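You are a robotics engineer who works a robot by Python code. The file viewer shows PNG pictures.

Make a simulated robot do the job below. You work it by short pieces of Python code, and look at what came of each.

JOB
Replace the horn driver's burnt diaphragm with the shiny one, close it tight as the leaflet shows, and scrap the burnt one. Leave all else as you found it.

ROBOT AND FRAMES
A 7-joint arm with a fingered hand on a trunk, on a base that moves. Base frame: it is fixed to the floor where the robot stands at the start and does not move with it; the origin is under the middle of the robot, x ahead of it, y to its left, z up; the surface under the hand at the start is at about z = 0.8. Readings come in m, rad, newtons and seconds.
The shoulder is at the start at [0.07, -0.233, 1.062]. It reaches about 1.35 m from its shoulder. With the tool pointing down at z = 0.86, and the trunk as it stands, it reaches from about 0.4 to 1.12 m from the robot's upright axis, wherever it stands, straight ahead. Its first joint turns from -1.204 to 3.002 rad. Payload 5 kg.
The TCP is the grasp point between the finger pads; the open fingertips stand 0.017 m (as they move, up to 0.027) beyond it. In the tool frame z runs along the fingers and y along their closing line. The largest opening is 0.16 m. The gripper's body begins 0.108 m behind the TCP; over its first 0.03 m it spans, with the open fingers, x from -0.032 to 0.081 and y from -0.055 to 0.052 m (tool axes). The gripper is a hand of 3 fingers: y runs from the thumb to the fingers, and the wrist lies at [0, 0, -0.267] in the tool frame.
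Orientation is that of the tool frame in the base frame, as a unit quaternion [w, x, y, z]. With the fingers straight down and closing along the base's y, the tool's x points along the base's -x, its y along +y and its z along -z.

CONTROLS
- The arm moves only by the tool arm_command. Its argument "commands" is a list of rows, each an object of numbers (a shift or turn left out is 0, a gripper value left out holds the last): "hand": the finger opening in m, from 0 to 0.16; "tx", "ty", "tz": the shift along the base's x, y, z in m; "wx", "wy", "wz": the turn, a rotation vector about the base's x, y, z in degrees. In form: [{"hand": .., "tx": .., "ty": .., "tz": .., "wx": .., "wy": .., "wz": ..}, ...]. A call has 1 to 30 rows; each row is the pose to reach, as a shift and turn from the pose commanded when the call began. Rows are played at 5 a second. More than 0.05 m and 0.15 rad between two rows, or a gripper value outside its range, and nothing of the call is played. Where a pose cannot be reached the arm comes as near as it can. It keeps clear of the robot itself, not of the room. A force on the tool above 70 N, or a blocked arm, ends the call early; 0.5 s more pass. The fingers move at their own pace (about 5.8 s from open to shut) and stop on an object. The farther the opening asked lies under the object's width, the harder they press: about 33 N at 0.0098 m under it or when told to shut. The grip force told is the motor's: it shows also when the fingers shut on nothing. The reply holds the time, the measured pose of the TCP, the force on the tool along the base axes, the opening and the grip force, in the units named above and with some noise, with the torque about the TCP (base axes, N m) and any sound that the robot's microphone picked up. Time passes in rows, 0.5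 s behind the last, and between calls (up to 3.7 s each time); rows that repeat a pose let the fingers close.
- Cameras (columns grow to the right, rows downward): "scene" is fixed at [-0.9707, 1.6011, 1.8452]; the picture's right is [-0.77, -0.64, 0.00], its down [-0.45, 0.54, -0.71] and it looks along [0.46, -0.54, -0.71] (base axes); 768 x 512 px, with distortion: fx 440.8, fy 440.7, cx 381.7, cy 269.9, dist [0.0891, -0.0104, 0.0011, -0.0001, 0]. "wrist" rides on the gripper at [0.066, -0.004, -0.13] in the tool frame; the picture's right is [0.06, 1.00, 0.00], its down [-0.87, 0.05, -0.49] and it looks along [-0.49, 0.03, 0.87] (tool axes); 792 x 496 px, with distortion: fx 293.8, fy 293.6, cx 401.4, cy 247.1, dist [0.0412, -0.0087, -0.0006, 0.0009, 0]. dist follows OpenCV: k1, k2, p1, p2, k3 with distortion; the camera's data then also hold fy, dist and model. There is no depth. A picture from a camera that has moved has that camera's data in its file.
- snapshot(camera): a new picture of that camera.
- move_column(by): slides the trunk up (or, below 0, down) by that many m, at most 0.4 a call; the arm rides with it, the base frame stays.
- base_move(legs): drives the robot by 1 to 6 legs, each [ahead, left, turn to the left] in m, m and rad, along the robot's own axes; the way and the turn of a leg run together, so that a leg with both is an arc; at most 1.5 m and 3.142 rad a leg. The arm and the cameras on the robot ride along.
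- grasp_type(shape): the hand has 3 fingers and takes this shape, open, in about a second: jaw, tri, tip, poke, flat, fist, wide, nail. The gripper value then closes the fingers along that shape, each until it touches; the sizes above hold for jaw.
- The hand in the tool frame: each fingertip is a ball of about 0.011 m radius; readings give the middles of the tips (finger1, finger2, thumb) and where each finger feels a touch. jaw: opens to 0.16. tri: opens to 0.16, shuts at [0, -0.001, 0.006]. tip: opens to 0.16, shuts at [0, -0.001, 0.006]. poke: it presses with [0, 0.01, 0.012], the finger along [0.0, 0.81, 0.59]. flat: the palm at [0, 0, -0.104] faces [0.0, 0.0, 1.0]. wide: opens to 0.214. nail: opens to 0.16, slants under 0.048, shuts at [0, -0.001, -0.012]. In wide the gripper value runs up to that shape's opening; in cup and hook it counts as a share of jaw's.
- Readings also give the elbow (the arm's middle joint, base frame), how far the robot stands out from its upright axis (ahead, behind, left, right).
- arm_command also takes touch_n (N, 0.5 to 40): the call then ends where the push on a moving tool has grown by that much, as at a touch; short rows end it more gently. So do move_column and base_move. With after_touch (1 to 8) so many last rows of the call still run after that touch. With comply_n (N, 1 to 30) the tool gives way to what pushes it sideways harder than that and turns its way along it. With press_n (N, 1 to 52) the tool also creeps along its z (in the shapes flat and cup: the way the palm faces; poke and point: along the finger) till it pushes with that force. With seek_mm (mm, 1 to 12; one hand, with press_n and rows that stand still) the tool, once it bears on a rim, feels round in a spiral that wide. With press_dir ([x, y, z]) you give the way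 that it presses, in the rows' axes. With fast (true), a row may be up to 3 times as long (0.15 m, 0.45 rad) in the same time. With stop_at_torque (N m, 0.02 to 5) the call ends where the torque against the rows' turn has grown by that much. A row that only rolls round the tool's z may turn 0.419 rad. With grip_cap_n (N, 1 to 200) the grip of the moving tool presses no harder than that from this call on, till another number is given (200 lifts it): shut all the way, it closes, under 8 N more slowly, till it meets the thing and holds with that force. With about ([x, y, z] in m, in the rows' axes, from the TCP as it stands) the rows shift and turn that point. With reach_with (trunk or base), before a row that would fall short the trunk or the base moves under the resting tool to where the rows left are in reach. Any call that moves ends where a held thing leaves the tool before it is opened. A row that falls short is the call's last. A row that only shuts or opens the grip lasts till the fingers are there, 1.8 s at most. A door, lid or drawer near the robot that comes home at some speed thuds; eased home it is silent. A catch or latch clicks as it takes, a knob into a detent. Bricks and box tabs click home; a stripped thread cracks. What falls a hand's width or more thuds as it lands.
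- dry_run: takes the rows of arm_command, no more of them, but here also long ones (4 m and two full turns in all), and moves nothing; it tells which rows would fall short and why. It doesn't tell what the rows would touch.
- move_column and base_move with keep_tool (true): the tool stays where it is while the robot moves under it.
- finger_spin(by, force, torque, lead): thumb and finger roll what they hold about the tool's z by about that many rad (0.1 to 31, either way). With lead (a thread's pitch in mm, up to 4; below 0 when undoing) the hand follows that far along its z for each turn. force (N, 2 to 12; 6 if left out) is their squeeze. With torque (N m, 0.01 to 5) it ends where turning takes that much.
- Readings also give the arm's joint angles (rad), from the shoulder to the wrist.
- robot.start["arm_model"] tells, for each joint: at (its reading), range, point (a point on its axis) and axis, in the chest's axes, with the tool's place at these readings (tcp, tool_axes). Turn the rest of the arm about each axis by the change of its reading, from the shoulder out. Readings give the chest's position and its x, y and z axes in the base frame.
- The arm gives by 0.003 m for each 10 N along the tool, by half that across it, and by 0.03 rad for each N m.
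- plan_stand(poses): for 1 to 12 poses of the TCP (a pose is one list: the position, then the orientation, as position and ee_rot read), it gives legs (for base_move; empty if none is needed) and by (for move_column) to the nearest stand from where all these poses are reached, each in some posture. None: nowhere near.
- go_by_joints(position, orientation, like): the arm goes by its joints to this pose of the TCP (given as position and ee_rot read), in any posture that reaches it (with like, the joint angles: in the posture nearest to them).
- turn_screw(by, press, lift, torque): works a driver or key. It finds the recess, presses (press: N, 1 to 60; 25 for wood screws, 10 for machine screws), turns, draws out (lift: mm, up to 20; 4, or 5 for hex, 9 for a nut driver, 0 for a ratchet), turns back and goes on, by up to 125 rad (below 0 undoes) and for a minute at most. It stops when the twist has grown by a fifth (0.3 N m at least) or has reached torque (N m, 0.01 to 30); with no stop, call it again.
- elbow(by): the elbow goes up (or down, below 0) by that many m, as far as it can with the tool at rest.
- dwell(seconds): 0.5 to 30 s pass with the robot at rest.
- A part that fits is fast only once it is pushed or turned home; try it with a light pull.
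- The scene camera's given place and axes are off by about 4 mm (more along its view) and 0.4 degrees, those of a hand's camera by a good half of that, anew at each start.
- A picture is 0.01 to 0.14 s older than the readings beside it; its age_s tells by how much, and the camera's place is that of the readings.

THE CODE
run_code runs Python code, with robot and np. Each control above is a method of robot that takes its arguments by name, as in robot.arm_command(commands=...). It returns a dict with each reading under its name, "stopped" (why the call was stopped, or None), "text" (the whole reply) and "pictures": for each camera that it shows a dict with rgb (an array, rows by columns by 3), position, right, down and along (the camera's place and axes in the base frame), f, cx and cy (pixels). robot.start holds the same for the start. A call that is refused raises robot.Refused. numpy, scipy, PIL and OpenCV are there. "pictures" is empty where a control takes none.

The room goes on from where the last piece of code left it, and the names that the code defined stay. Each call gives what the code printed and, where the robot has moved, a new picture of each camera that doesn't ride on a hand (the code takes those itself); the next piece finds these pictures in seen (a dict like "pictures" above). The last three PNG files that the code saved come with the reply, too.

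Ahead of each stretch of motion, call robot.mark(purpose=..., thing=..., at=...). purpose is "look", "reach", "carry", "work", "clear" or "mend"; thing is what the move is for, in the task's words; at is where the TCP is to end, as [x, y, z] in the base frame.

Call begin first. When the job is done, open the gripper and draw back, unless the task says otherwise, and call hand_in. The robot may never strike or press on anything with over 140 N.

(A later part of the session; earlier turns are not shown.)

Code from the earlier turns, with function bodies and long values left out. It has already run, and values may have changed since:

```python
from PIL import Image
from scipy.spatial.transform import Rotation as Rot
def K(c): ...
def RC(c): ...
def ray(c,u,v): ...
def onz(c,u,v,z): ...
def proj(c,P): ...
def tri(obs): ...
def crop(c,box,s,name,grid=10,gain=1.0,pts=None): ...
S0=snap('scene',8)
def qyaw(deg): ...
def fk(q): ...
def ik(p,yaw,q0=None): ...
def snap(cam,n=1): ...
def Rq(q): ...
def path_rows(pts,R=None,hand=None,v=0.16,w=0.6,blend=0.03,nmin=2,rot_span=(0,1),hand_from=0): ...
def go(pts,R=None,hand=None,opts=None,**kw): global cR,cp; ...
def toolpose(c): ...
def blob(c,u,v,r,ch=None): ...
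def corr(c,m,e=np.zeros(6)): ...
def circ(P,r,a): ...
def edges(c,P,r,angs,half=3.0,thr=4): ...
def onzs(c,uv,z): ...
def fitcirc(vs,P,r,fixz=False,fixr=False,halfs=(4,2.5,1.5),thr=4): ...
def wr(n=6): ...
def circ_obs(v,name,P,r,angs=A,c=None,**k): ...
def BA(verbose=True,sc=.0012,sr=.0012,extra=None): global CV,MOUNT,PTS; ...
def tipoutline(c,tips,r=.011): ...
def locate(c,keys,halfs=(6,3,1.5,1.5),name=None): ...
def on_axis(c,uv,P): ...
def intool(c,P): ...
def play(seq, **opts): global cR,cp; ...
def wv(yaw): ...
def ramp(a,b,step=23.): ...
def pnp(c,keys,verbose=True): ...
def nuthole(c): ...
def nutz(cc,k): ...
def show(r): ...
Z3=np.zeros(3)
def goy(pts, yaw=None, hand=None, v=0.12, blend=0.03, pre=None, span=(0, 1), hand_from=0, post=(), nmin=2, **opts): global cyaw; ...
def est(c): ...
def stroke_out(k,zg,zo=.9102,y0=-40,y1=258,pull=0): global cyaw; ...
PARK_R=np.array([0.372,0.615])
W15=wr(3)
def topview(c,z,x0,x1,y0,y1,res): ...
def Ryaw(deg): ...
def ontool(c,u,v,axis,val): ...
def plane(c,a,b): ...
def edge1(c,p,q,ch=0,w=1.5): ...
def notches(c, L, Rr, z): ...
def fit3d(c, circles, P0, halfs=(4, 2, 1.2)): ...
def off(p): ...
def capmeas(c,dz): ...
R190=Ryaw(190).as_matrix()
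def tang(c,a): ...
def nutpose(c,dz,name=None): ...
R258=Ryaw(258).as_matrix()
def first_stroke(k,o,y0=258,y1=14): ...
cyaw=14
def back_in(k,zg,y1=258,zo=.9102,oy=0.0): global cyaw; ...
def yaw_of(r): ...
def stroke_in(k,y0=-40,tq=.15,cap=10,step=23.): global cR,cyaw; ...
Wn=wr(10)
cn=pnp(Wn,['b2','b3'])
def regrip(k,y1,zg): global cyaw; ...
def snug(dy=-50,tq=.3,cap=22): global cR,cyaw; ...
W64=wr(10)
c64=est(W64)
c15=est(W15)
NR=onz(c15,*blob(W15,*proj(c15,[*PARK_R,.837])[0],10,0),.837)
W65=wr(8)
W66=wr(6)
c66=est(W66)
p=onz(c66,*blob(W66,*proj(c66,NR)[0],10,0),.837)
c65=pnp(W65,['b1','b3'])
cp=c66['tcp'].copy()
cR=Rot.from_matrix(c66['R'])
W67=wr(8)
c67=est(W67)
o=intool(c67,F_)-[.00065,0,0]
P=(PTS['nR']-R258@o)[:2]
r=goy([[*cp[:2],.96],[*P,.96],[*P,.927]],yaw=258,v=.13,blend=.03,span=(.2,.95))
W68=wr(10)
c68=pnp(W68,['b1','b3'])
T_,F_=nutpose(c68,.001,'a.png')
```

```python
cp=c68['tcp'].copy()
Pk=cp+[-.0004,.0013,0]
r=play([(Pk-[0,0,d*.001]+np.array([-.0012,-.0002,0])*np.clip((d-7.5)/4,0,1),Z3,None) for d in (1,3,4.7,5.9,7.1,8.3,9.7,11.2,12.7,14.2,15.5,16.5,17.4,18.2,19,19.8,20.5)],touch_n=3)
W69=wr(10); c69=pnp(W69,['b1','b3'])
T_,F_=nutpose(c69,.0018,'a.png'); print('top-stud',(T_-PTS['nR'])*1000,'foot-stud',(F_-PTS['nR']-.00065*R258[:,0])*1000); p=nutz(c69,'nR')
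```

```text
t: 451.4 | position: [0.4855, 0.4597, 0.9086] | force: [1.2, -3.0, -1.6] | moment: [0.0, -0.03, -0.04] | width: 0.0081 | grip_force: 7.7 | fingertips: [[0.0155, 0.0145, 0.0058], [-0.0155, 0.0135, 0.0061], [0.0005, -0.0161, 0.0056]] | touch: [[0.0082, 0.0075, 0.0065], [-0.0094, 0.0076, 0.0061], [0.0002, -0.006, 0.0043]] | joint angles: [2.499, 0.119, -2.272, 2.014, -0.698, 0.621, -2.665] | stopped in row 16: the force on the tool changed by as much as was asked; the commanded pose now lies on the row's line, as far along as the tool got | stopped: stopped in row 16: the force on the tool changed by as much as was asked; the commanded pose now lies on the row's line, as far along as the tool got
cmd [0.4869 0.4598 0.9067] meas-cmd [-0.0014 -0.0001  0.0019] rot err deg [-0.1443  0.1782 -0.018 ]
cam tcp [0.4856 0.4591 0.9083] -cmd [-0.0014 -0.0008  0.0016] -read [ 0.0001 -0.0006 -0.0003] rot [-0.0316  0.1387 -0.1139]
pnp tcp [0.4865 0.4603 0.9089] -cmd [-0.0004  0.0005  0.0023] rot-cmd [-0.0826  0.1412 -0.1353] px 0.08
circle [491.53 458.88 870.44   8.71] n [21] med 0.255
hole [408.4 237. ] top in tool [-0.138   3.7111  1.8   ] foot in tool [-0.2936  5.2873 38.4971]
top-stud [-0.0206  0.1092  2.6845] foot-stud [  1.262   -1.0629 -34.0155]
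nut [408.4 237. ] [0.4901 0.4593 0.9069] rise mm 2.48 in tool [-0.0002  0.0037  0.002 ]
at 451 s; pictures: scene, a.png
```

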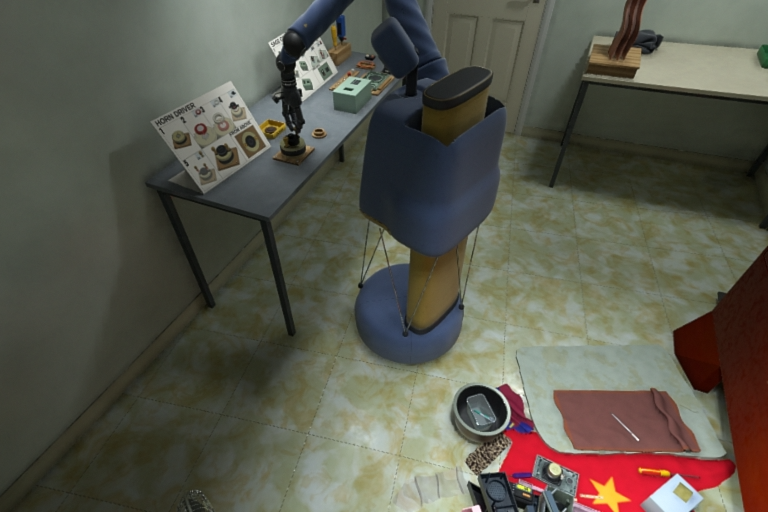

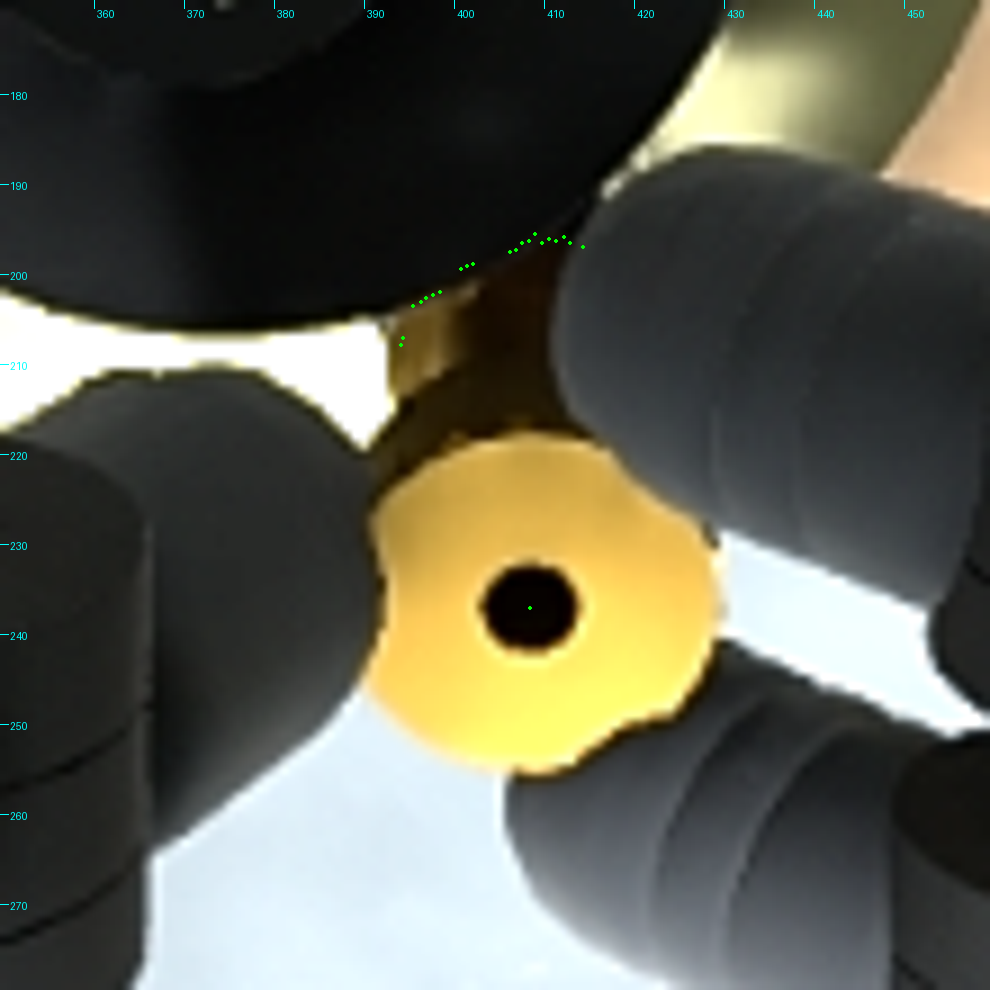

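```python
robot.mark(purpose='work',thing='screw right brass thumb nut tight',at=[*PTS['nR'][:2],0.906])
cp=c69['tcp'].copy(); cR=Rot.from_matrix(c69['R'])
r=first_stroke('nR',np.array([0,.0036,0])); cyaw=14
assert not r['stopped']
Wn=wr(3); nutz(pnp(Wn,['b2','b3']),'nR')
for i in range(4):
    back_in('nR',.9085-.0004*i); r=stroke_in('nR')
    Wn=wr(3); cn=pnp(Wn,['b2','b4']) if not r['stopped'] else est(Wn); nutz(cn,'nR')
    if r['stopped']: break
print(i)
crop(Wn,(260,20,590,300),4,'a.png',gain=1.3,pts=proj(cn,list(PTS.values())))
```

```text
t: 457.9 | position: [0.49, 0.455, 0.9077] | force: [2.0, 2.0, 1.2] | moment: [-0.01, -0.01, 0.0] | width: 0.0075 | grip_force: 7.7 | fingertips: [[0.0155, 0.0145, 0.0058], [-0.0155, 0.0135, 0.0061], [0.0005, -0.0161, 0.0056]] | touch: [[0.0089, 0.0083, 0.0058], [-0.009, 0.0084, 0.0066], [0.0002, -0.0059, 0.0051]] | joint angles: [2.183, 0.284, -1.869, 1.979, -1.222, 0.487, 1.442] | stopped: None
cmd [0.491  0.4558 0.9078] meas-cmd [-0.001  -0.0008 -0.0001] rot err deg [0.3413 0.0419 0.25  ]
cam tcp [0.4917 0.456  0.9072] -cmd [ 0.0007  0.0002 -0.0006] -read [ 0.0017  0.001  -0.0005] rot [0.4406 0.1391 0.1552]
pnp tcp [0.4911 0.456  0.9078] -cmd [ 0.0001  0.0002 -0.    ] rot-cmd [0.4012 0.0916 0.1583] px 0.06
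nut [408.  237.4] [0.4901 0.4593 0.9071] rise mm 2.61 in tool [0.0002 0.0035 0.0008]
t: 461.5 | position: [0.4898, 0.4587, 0.9083] | force: [0.3, 0.0, -0.2] | moment: [-0.01, 0.01, 0.02] | width: 0.0236 | grip_force: 0.0 | fingertips: [[0.0146, 0.0221, 0.005], [-0.0148, 0.0227, 0.0057], [0.0002, -0.0239, 0.0051]] | joint angles: [2.492, 0.124, -2.265, 2.009, -0.712, 0.618, -2.683] | stopped: None
cmd [0.4901 0.4593 0.9085] meas-cmd [-0.0003 -0.0006 -0.0002] rot err deg [-0.     -0.      0.3045]
t: 466.4 | position: [0.4891, 0.4594, 0.9069] | force: [-3.8, 1.5, 0.3] | moment: [0.02, 0.01, 0.02] | width: 0.0081 | grip_force: 7.8 | fingertips: [[0.0148, 0.0106, 0.0062], [-0.0151, 0.0113, 0.0058], [0.0003, -0.0185, 0.0044]] | touch: [[0.0086, 0.0064, 0.0061], [-0.0082, 0.0061, 0.0065], [-0.0013, -0.01, 0.0051]] | joint angles: [2.173, 0.283, -1.855, 1.977, -1.232, 0.482, 2.391] | stopped: None
cmd [0.4901 0.4593 0.908 ] meas-cmd [-0.001   0.0001 -0.0011] rot err deg [ 0.5386 -0.196  -0.1327]
cam tcp [0.4895 0.4599 0.9091] -cmd [-0.0006  0.0006  0.0011] -read [0.0004 0.0005 0.0022] rot [ 0.4596 -0.0063 -0.013 ]
pnp tcp [0.4898 0.4589 0.9074] -cmd [-0.0003 -0.0004 -0.0006] rot-cmd [ 0.4943 -0.1083 -0.1173] px 0.05
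nut [402.  236.6] [0.4901 0.4592 0.9058] rise mm 1.39 in tool [0.     0.0004 0.0016]
t: 471.3 | position: [0.4897, 0.4588, 0.9084] | force: [-0.6, -0.4, 0.7] | moment: [-0.01, 0.01, 0.02] | width: 0.0236 | grip_force: 0.1 | fingertips: [[0.0149, 0.0232, 0.0059], [-0.0147, 0.0235, 0.0061], [0.0002, -0.0228, 0.0052]] | joint angles: [2.517, 0.105, -2.302, 2.012, -0.658, 0.625, -2.667] | stopped: None
cmd [0.4901 0.4593 0.9081] meas-cmd [-0.0004 -0.0005  0.0003] rot err deg [ 0.0552 -0.2502  0.3934]
t: 476.1 | position: [0.4886, 0.4594, 0.9086] | force: [1.1, 0.7, 1.5] | moment: [0.03, -0.07, 0.01] | width: 0.007 | grip_force: 10.1 | fingertips: [[0.0144, 0.0102, 0.0068], [-0.0154, 0.0113, 0.0063], [-0.0001, -0.0186, 0.0053]] | touch: [[0.0093, 0.0045, 0.0072], [-0.0092, 0.0059, 0.0058], [0.0011, -0.0106, 0.005]] | joint angles: [2.189, 0.276, -1.876, 1.976, -1.211, 0.492, 2.395] | stopped: None
cmd [0.4901 0.4593 0.9076] meas-cmd [-0.0015  0.0001  0.001 ] rot err deg [ 0.1861  0.1762 -0.1327]
cam tcp [0.4903 0.4587 0.9079] -cmd [ 0.0002 -0.0006  0.0003] -read [ 0.0017 -0.0007 -0.0007] rot [ 0.2852  0.1876 -0.1388]
pnp tcp [0.4901 0.4589 0.9072] -cmd [-0.     -0.0004 -0.0004] rot-cmd [ 0.2373  0.1718 -0.1912] px 0.07
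nut [402.  235.9] [0.4902 0.4594 0.9052] rise mm 0.76 in tool [0.0002 0.0004 0.002 ]
t: 481.1 | position: [0.4876, 0.4586, 0.9079] | force: [0.1, 0.3, 0.2] | moment: [-0.04, -0.02, 0.02] | width: 0.0237 | grip_force: 0.1 | fingertips: [[0.0146, 0.0224, 0.0057], [-0.0157, 0.0232, 0.0052], [0.0001, -0.0236, 0.005]] | joint angles: [2.536, 0.087, -2.328, 2.014, -0.618, 0.63, -2.653] | stopped: None
cmd [0.4901 0.4593 0.9077] meas-cmd [-0.0025 -0.0007  0.0002] rot err deg [-0.0169 -0.1612  0.3934]
t: 486.0 | position: [0.4891, 0.4587, 0.9064] | force: [-1.1, 0.7, 0.0] | moment: [-0.03, 0.01, 0.03] | width: 0.0083 | grip_force: 10.2 | fingertips: [[0.0141, 0.0112, 0.0058], [-0.0148, 0.0111, 0.0067], [-0.0007, -0.019, 0.0048]] | touch: [[0.0086, 0.0061, 0.0059], [-0.0081, 0.005, 0.0061], [-0.0015, -0.0108, 0.0057]] | joint angles: [2.175, 0.281, -1.859, 1.977, -1.23, 0.48, 2.391] | stopped: None
cmd [0.4901 0.4593 0.9072] meas-cmd [-0.001  -0.0006 -0.0008] rot err deg [ 0.3623 -0.0099 -0.1327]
cam tcp [0.49   0.4593 0.9078] -cmd [-0.0001 -0.      0.0006] -read [0.0009 0.0006 0.0014] rot [ 0.3983  0.0156 -0.0808]
pnp tcp [0.4899 0.459  0.9068] -cmd [-0.0003 -0.0003 -0.0004] rot-cmd [ 0.3804 -0.0005 -0.1156] px 0.01
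nut [402.  236.3] [0.4902 0.4594 0.9047] rise mm 0.27 in tool [-0.      0.0004  0.0021]
t: 490.9 | position: [0.4882, 0.4598, 0.9065] | force: [-0.7, 0.8, -0.1] | moment: [-0.01, -0.03, 0.0] | width: 0.0239 | grip_force: 0.1 | fingertips: [[0.0152, 0.0231, 0.0062], [-0.015, 0.0219, 0.0058], [-0.0004, -0.0242, 0.0047]] | joint angles: [2.52, 0.099, -2.307, 2.012, -0.649, 0.628, -2.662] | stopped: None
cmd [0.4901 0.4593 0.9073] meas-cmd [-0.0019  0.0005 -0.0008] rot err deg [-0.0891 -0.0721  0.3934]
t: 495.8 | position: [0.4898, 0.4585, 0.9054] | force: [-1.5, 0.6, 0.3] | moment: [0.0, 0.0, 0.03] | width: 0.0083 | grip_force: 8.4 | fingertips: [[0.0153, 0.0095, 0.0061], [-0.0151, 0.0103, 0.0067], [0.0, -0.0184, 0.0047]] | touch: [[0.0083, 0.0046, 0.0068], [-0.0096, 0.0054, 0.006], [0.001, -0.0099, 0.0049]] | joint angles: [2.183, 0.278, -1.873, 1.979, -1.216, 0.482, 2.396] | stopped: None
cmd [0.4901 0.4593 0.9068] meas-cmd [-0.0003 -0.0008 -0.0014] rot err deg [ 0.2546  0.0293 -0.1327]
cam tcp [0.4914 0.4593 0.9074] -cmd [ 0.0013 -0.      0.0006] -read [0.0016 0.0008 0.002 ] rot [ 0.4402 -0.1479 -0.0956]
pnp tcp [0.4903 0.4589 0.906 ] -cmd [ 0.0002 -0.0004 -0.0008] rot-cmd [ 0.3504 -0.0597 -0.1512] px 0.05
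nut [401.8 235.6] [0.4902 0.4594 0.9041] rise mm -0.35 in tool [0.0004 0.0003 0.0019]
3
at 496 s; pictures: scene, a.png
```

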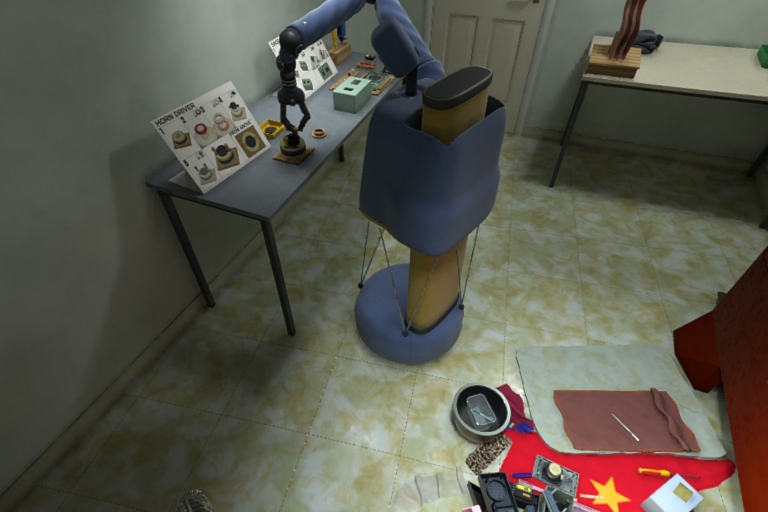

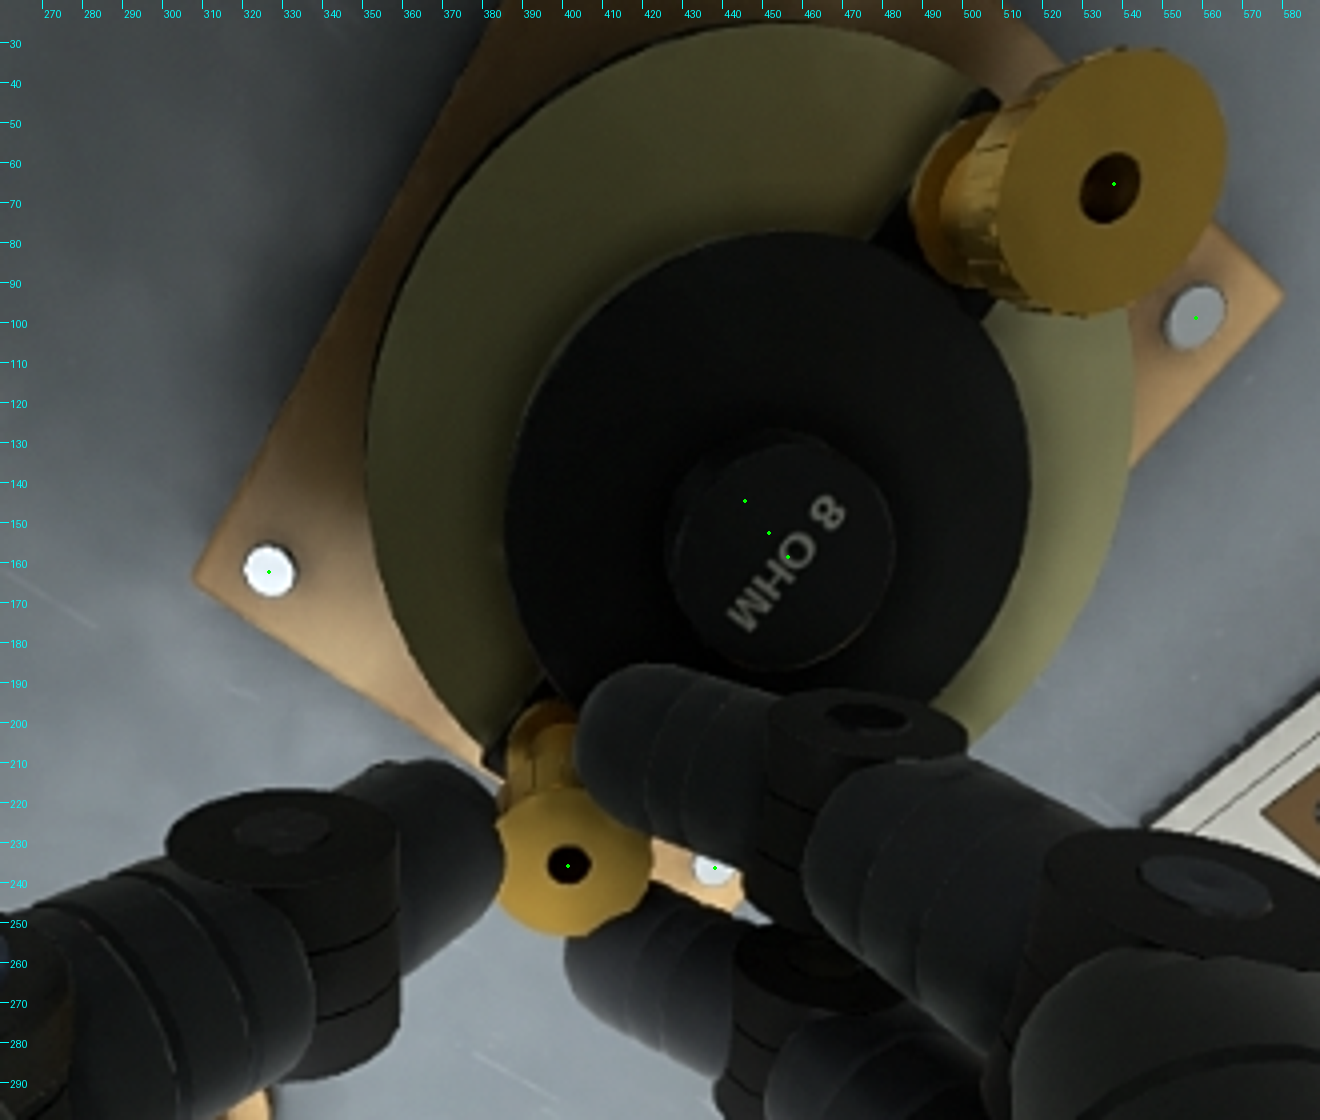

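```python
back_in('nR',.9058); r=stroke_in('nR',y0=-30,tq=.17,cap=20,step=12)
Wn=wr(6); cn=est(Wn); nutz(cn,'nR')
crop(Wn,(230,40,590,340),4,'a.png',gain=1.3,pts=proj(cn,list(PTS.values())))
```

```text
t: 500.6 | position: [0.489, 0.4587, 0.9058] | force: [0.5, -0.2, -0.7] | moment: [0.01, 0.03, 0.01] | width: 0.0249 | grip_force: 0.0 | fingertips: [[0.0154, 0.022, 0.0064], [-0.0155, 0.0216, 0.0064], [0.0004, -0.0237, 0.0053]] | joint angles: [2.536, 0.084, -2.334, 2.014, -0.609, 0.63, -2.651] | stopped: None
cmd [0.4901 0.4593 0.9058] meas-cmd [-0.0011 -0.0006  0.    ] rot err deg [0.0891 0.0721 0.3934]
t: 505.6 | position: [0.4895, 0.4582, 0.9048] | force: [2.2, -1.7, 0.5] | moment: [0.01, 0.02, 0.13] | width: 0.009 | grip_force: 19.7 | fingertips: [[0.0154, 0.0082, 0.0055], [-0.0152, 0.0108, 0.0059], [-0.0001, -0.019, 0.0044]] | touch: [[0.0084, 0.0032, 0.005], [-0.0089, 0.0071, 0.0065], [0.0009, -0.0104, 0.004]] | joint angles: [2.3, 0.234, -2.025, 1.986, -1.038, 0.548, -0.164] | stopped in row 16: the torque grew by the amount asked; the commanded pose is now the measured one | stopped: stopped in row 16: the torque grew by the amount asked; the commanded pose is now the measured one
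cmd [0.4901 0.4593 0.9053] meas-cmd [-0.0006 -0.0011 -0.0005] rot err deg [  0.4675   0.0281 138.5512]
yaw 108.55118668019566
cam tcp [0.4908 0.4594 0.9058] -cmd [0.0006 0.0001 0.0005] -read [0.0013 0.0012 0.001 ] rot [0.1303 0.3437 0.1343]
nut [402.1 237.8] [0.4895 0.459  0.9042] rise mm -0.29 in tool [-0.0004  0.0005  0.0011]
at 506 s; pictures: scene, a.png
```

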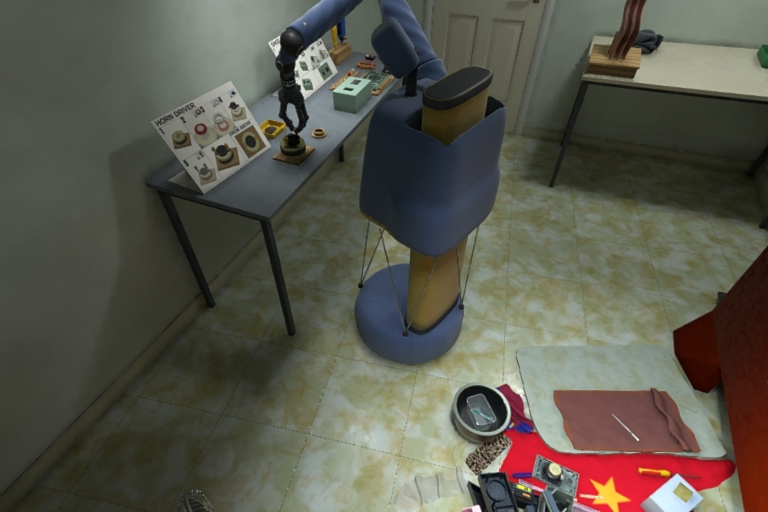

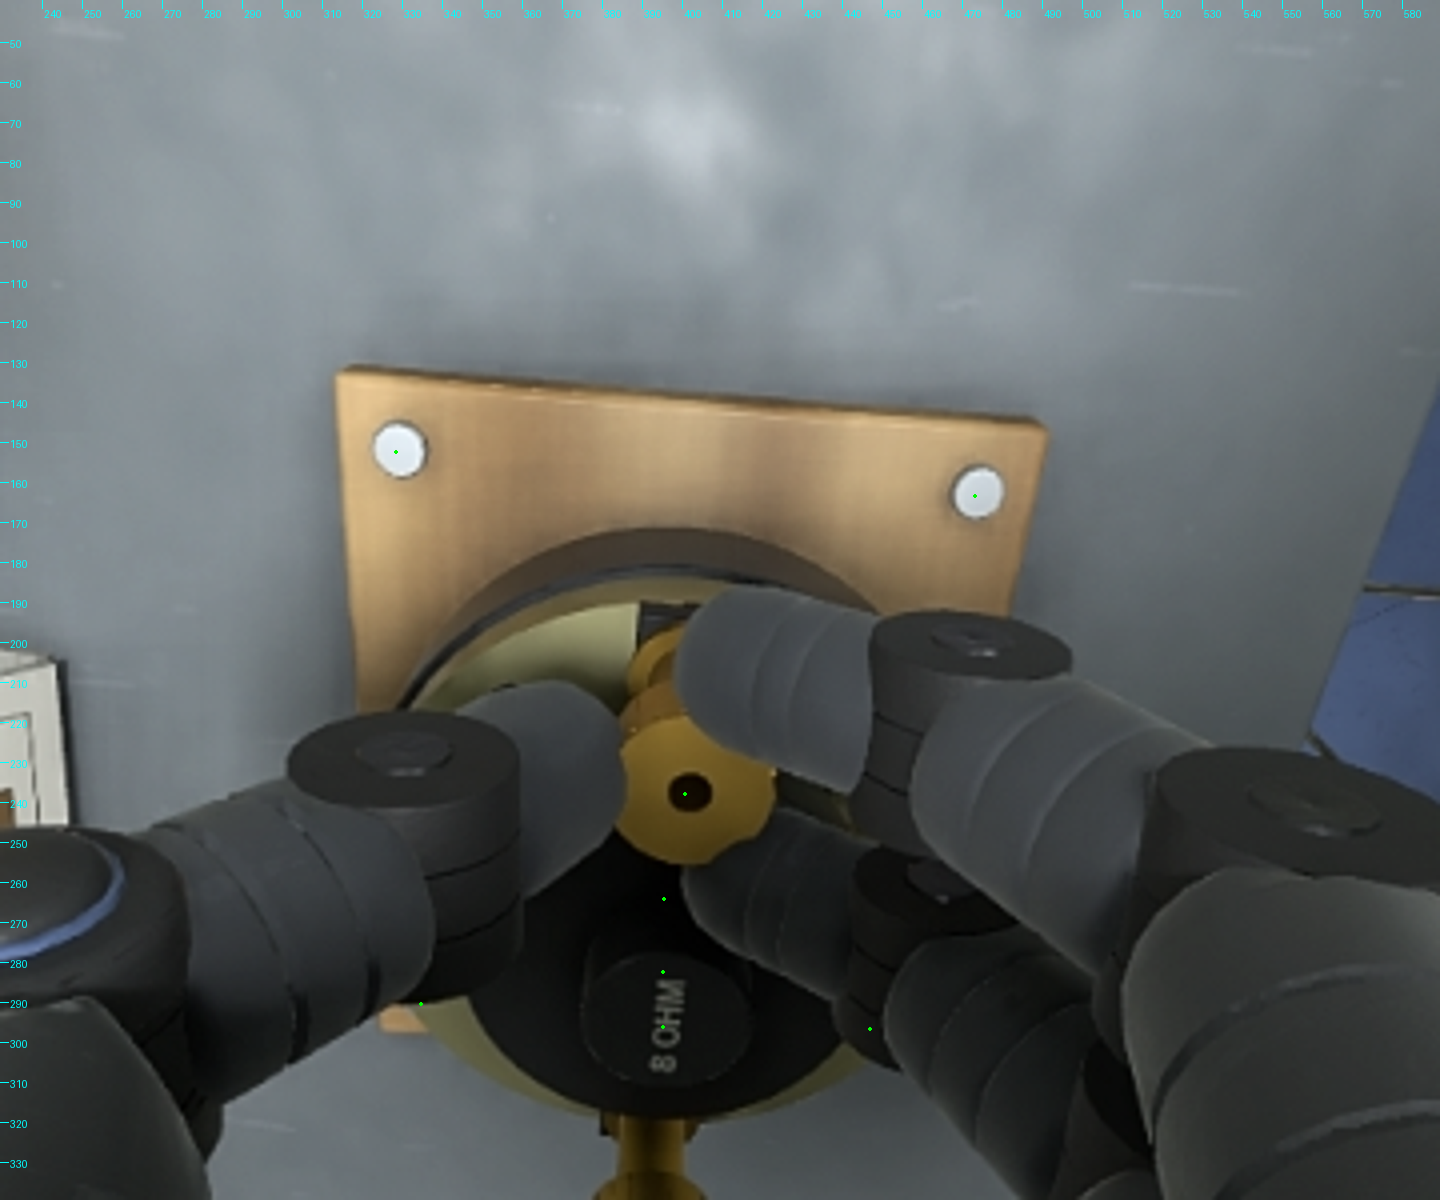

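```python
cn=pnp(Wn,['b1','b2']); nutz(cn,'nR'); cp=cn['tcp'].copy(); cR=Rot.from_matrix(cn['R'])
P=cp.copy()
r=play([(P,np.array([0,0,a]),None) for a in ramp(0,-52,3.)],stop_at_torque=.17,grip_cap_n=23)
cyaw=yaw_of(r); cR=Ryaw(cyaw); print(cyaw)
W70=wr(8); c70=pnp(W70,['b2']); nutz(c70,'nR')
crop(W70,(230,60,590,340),4,'a.png',gain=1.3,pts=proj(c70,list(PTS.values())))
```

```text
pnp tcp [0.4906 0.4595 0.905 ] -cmd [ 0.0005  0.0002 -0.0003] rot-cmd [0.1224 0.3495 0.0244] px 0.09
nut [402.1 237.8] [0.4901 0.4593 0.9047] rise mm 0.23 in tool [0.     0.0005 0.0004]
t: 510.4 | position: [0.49, 0.4561, 0.9035] | force: [1.2, -2.6, 0.1] | moment: [0.1, 0.02, 0.25] | width: 0.0085 | grip_force: 23.1 | fingertips: [[0.0151, 0.0021, 0.0028], [-0.0157, 0.0131, 0.0068], [0.0005, -0.0168, 0.0039]] | touch: [[0.0084, 0.0032, 0.0007], [-0.01, 0.0071, 0.0058], [0.001, -0.0083, 0.0035]] | joint angles: [2.239, 0.267, -1.948, 1.988, -1.124, 0.51, 0.559] | stopped in row 16: the torque grew by the amount asked; the commanded pose is now the measured one | stopped: stopped in row 16: the torque grew by the amount asked; the commanded pose is now the measured one
cmd [0.4906 0.4595 0.905 ] meas-cmd [-0.0006 -0.0034 -0.0015] rot err deg [ 0.4291 -0.1247  9.5961]
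66.17036714398576
cam tcp [0.4915 0.4564 0.9041] -cmd [ 0.0009 -0.0031 -0.001 ] -read [0.0015 0.0003 0.0006] rot [ 0.7078  0.073  -0.0239]
pnp tcp [0.4908 0.4567 0.9038] -cmd [ 0.0002 -0.0028 -0.0012] rot-cmd [ 0.7394  0.0797 -0.0126] px 0.01
nut [404.5 242.5] [0.49   0.4593 0.9044] rise mm -0.04 in tool [-0.0021  0.0018 -0.0005]
at 510 s; pictures: scene, a.png
```

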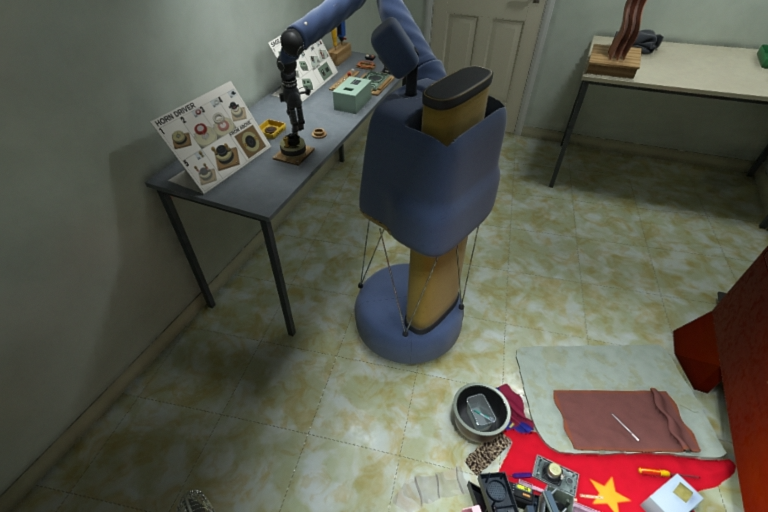

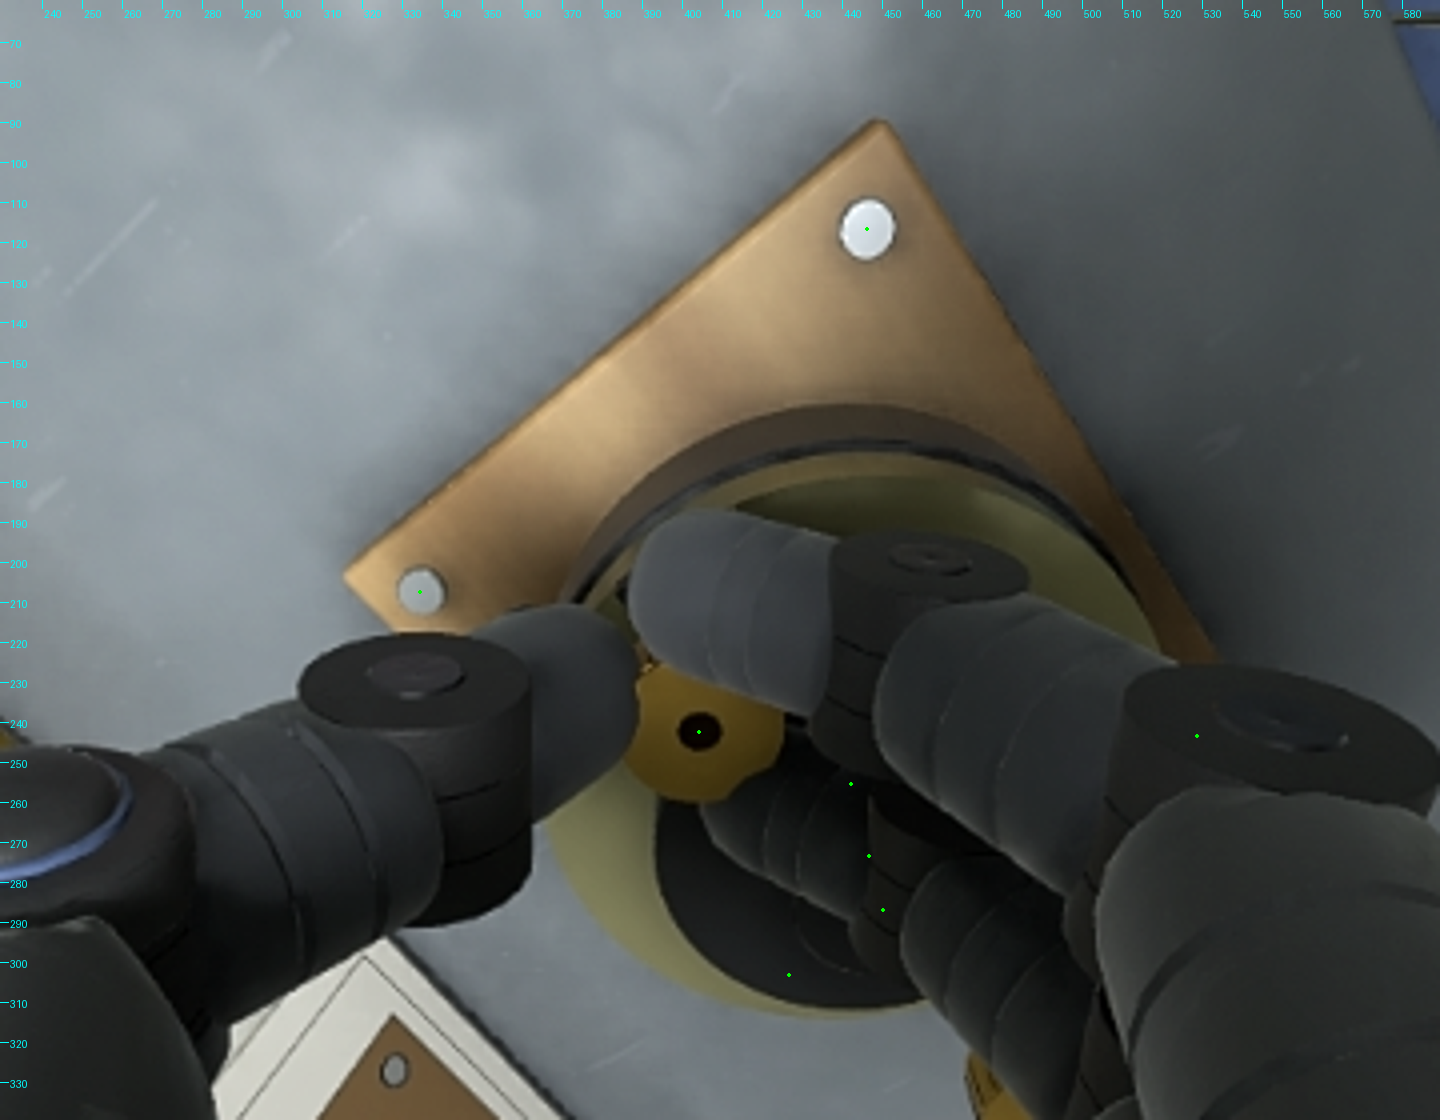

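```python
print(c70['tcp'], c70['R'])
print(cp, cR.as_matrix(), cyaw)
print(PTS)
```

```text
[0.4908 0.4567 0.9038] [[-0.4042 -0.9147 -0.0014]
 [-0.9146  0.4042  0.0129]
 [-0.0112  0.0065 -0.9999]]
[0.4906 0.4595 0.905 ] [[-0.404  -0.9148  0.    ]
 [-0.9148  0.404   0.    ]
 [-0.      0.     -1.    ]] 66.17036714398576
{'b1': array([0.5464, 0.4573, 0.815 ]), 'b2': array([0.4454, 0.4253, 0.8151]), 'b3': array([0.4072, 0.5453, 0.8149]), 'b4': array([0.5085, 0.5773, 0.8149]), 'cap': array([0.4768, 0.5013, 0.8822]), 'knob': array([0.4768, 0.5014, 0.8959]), 'nL': array([0.4635, 0.5433, 0.9046]), 'nR': array([0.4901, 0.4593, 0.9045]), 'plate': array([0.4768, 0.5014, 0.8607])}
at 510 s; pictures: none, as the robot has not moved
```

```python
cp=c70['tcp'].copy(); cR=Rot.from_matrix(c70['R'])
END=[0.45,0.39,1.06]
robot.mark(purpose='clear',thing='closed horn driver',at=END)
r=goy([[*PTS['nR'][:2],.912],[*PTS['nR'][:2],.97],END],pre=[.028,.028],v=.12,hand=.08,hand_from=.3)
print(r['text'])
W=wr()
Image.fromarray(W['rgb']).resize((1584,992),Image.BICUBIC).save('w_end.png')
S=snap('scene',6)
Image.fromarray(np.vstack([S0['rgb'],S['rgb']])).save('s_cmp.png')
```

```text
t: 514.8 | position: [0.4476, 0.3896, 1.0604] | force: [-0.5, 0.0, -0.1] | moment: [0.03, -0.01, 0.01] | width: 0.0793 | grip_force: 0.1 | fingertips: [[0.0156, 0.0503, 0.0066], [-0.0148, 0.0498, 0.0063], [-0.0002, -0.0522, 0.0055]] | joint angles: [2.506, 0.379, -1.946, 2.018, -1.187, 0.773, 0.478] | stopped: None
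cmd [0.45 0.39 1.06] meas-cmd [-0.0024 -0.0004  0.0004] rot err deg [ 0.0626 -0.096  -0.6655]
t: 514.8
position: [0.4476, 0.3896, 1.0604]
ee_rot: [0.001, -0.541, 0.841, 0.0]
force: [-0.5, 0.0, -0.1]
moment: [0.03, -0.01, 0.01]
width: 0.0793
grip_force: 0.1
shape: tip
fingertips: [[0.0156, 0.0503, 0.0066], [-0.0148, 0.0498, 0.0063], [-0.0002, -0.0522, 0.0055]]
joint angles: [2.506, 0.379, -1.946, 2.018, -1.187, 0.773, 0.478]
elbow: [0.2597, -0.0101, 1.4891]
joints allow a turn about the tool's z of: [2.443, -3.665]
trunk travel left (down, up): [-0.452, 0.488]
robot x, y, heading: [-0.136, 0.4006, -0.008]
stands out: [0.675, 0.28, 0.28, 0.498]
chest position: [-0.1339, 0.3984, 1.0619]
chest axes: [[1.0, -0.0045, -0.0035], [0.0045, 1.0, 0.0026], [0.0035, -0.0026, 1.0]]
cam tcp [0.449  0.3907 1.0606] -cmd [-0.001   0.0007  0.0006] -read [0.0014 0.0011 0.0002] rot [-0.0657 -0.1524 -0.6918]
at 515 s; pictures: scene, w_end.png, s_cmp.png
```

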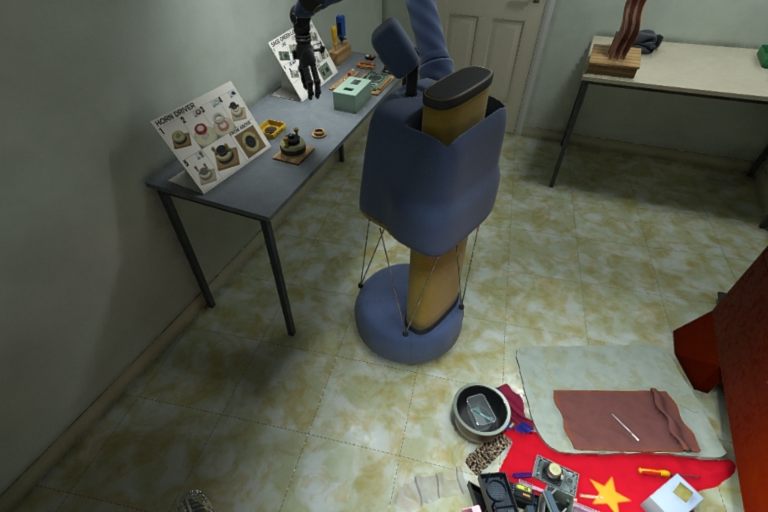

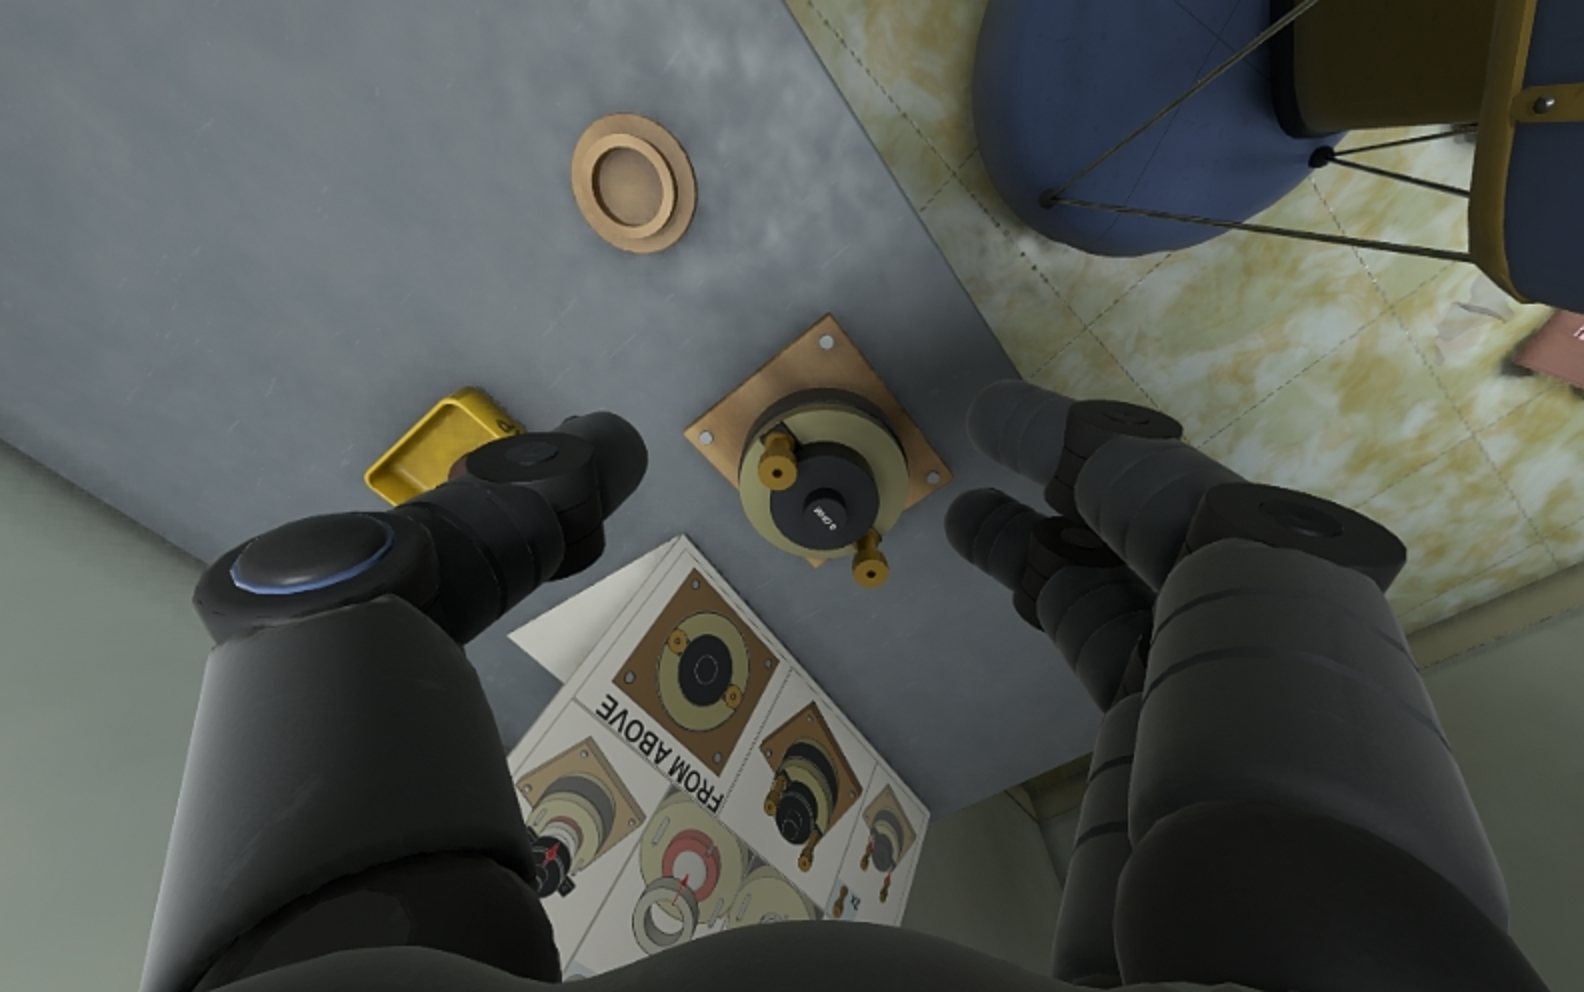

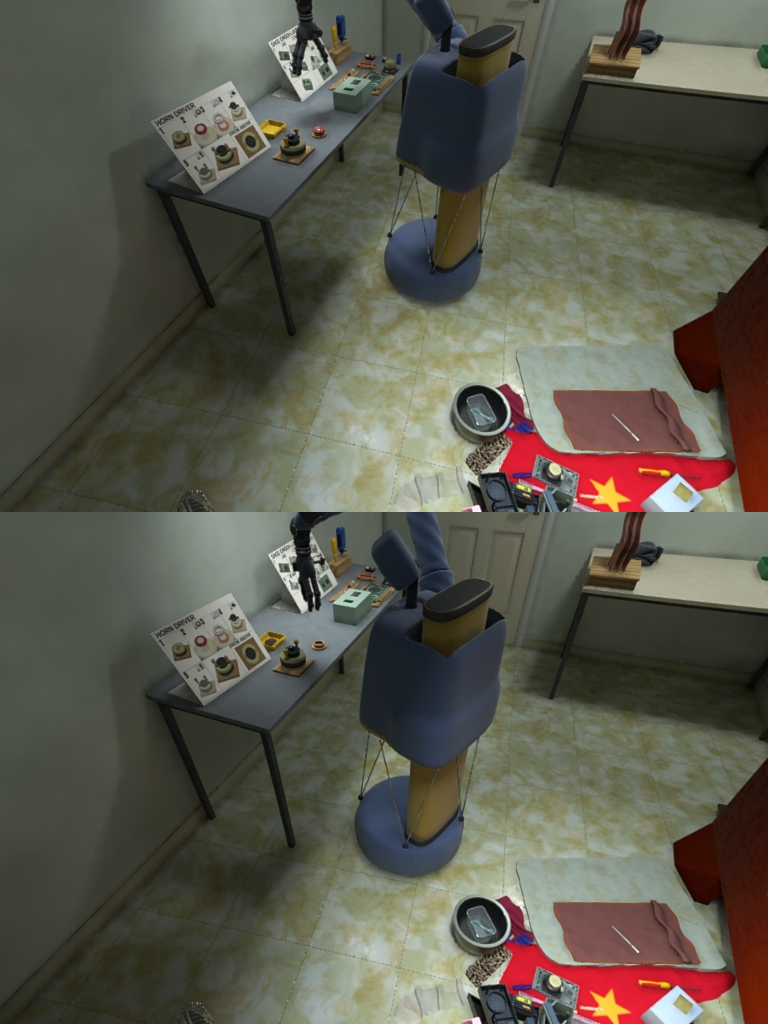

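```python
S=snap('scene',12)
crop(S0,(240,100,340,175),10,'a0.png',gain=1.4); crop(S,(240,100,340,175),10,'a1.png',gain=1.4)
Image.fromarray(np.hstack([np.array(Image.open('a0.png')),np.array(Image.open('a1.png'))])).save('cmp.png')
import os
os.remove('a0.png'); os.remove('a1.png')
crop(W,(330,145,490,305),6,'wz.png',gain=1.7)
```

```text
at 515 s; pictures: cmp.png, wz.png
```

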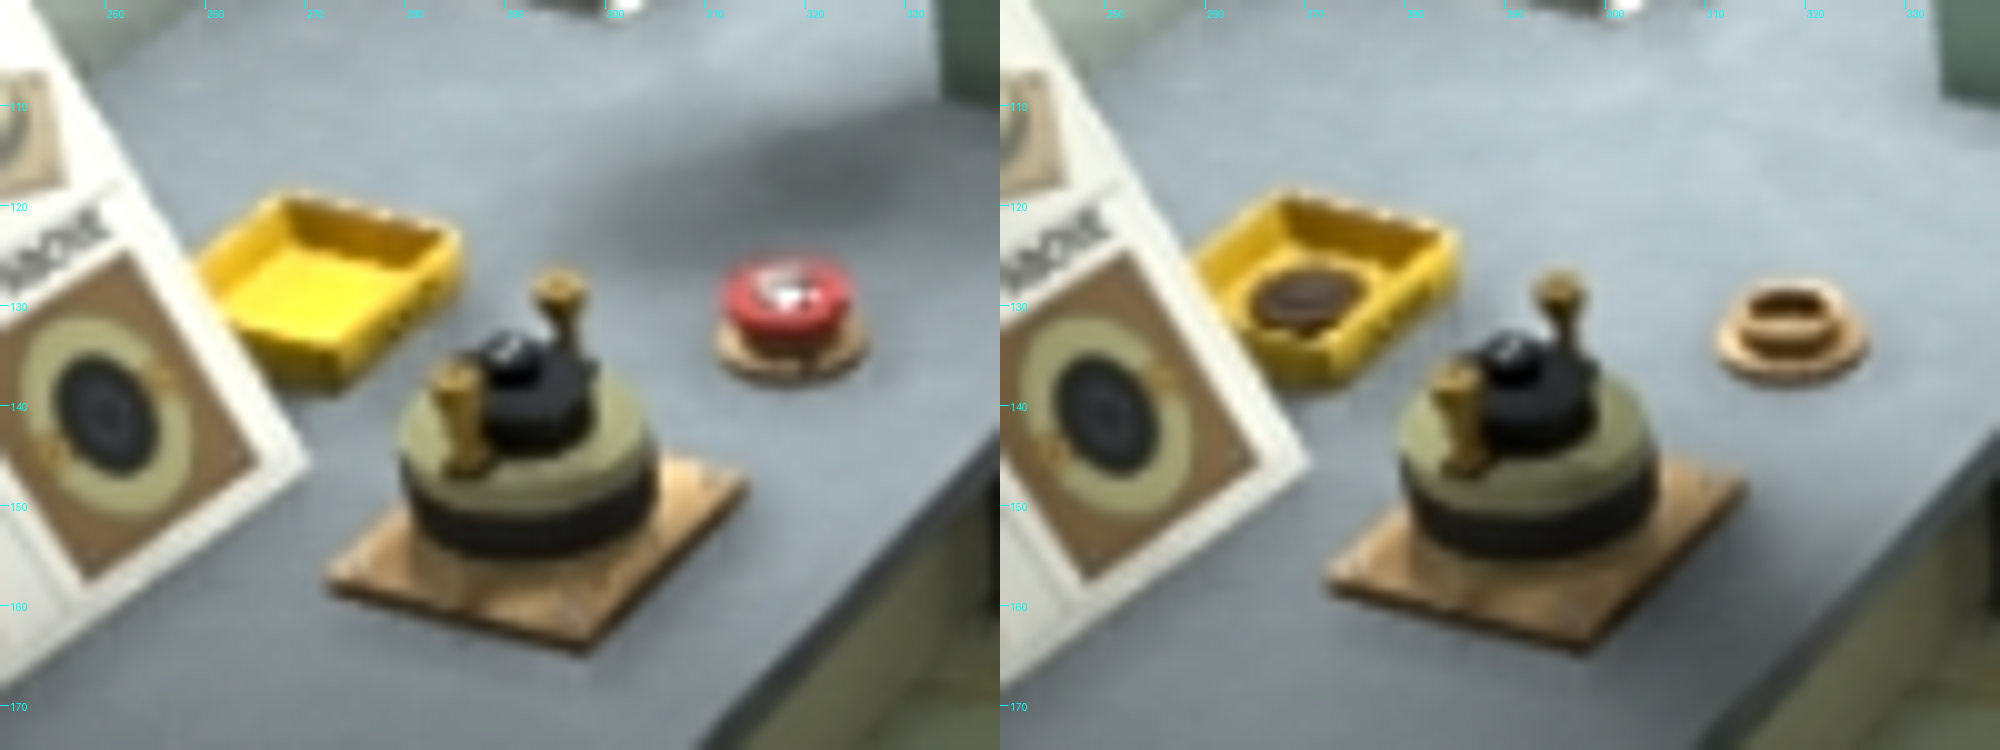

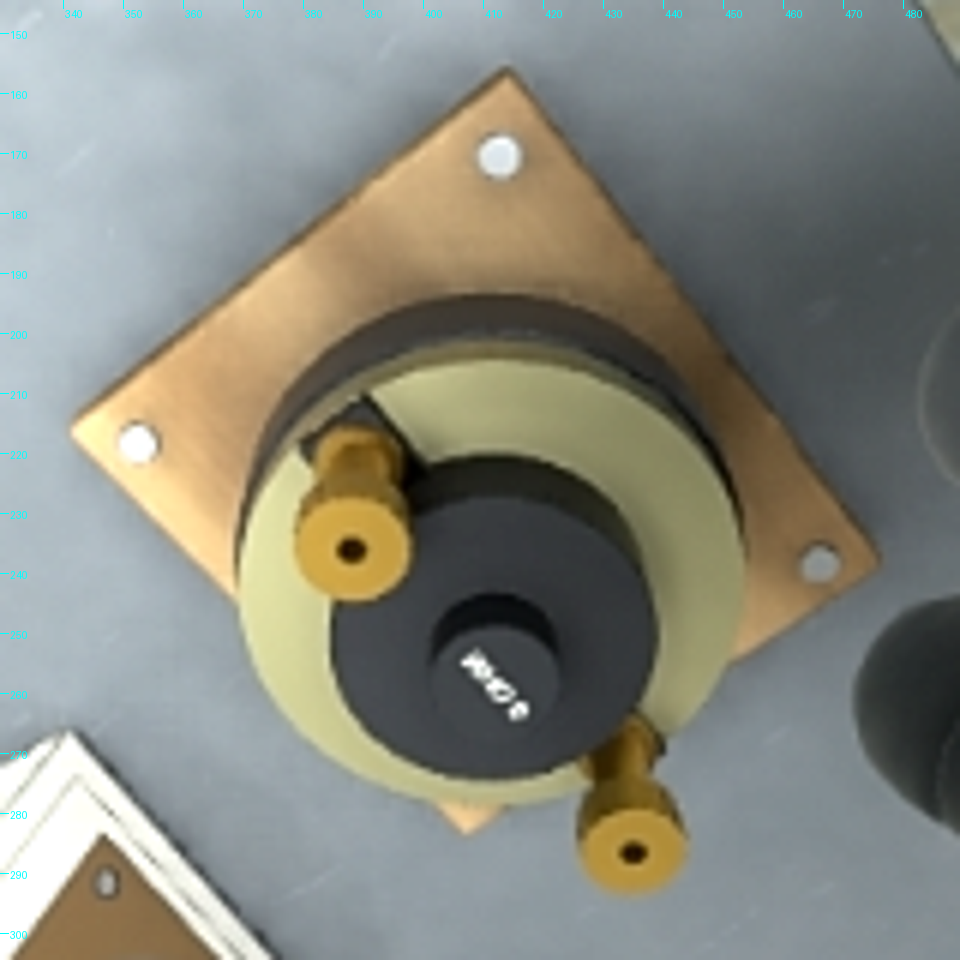

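Request:
hand_in()

```text
Handed in.
```

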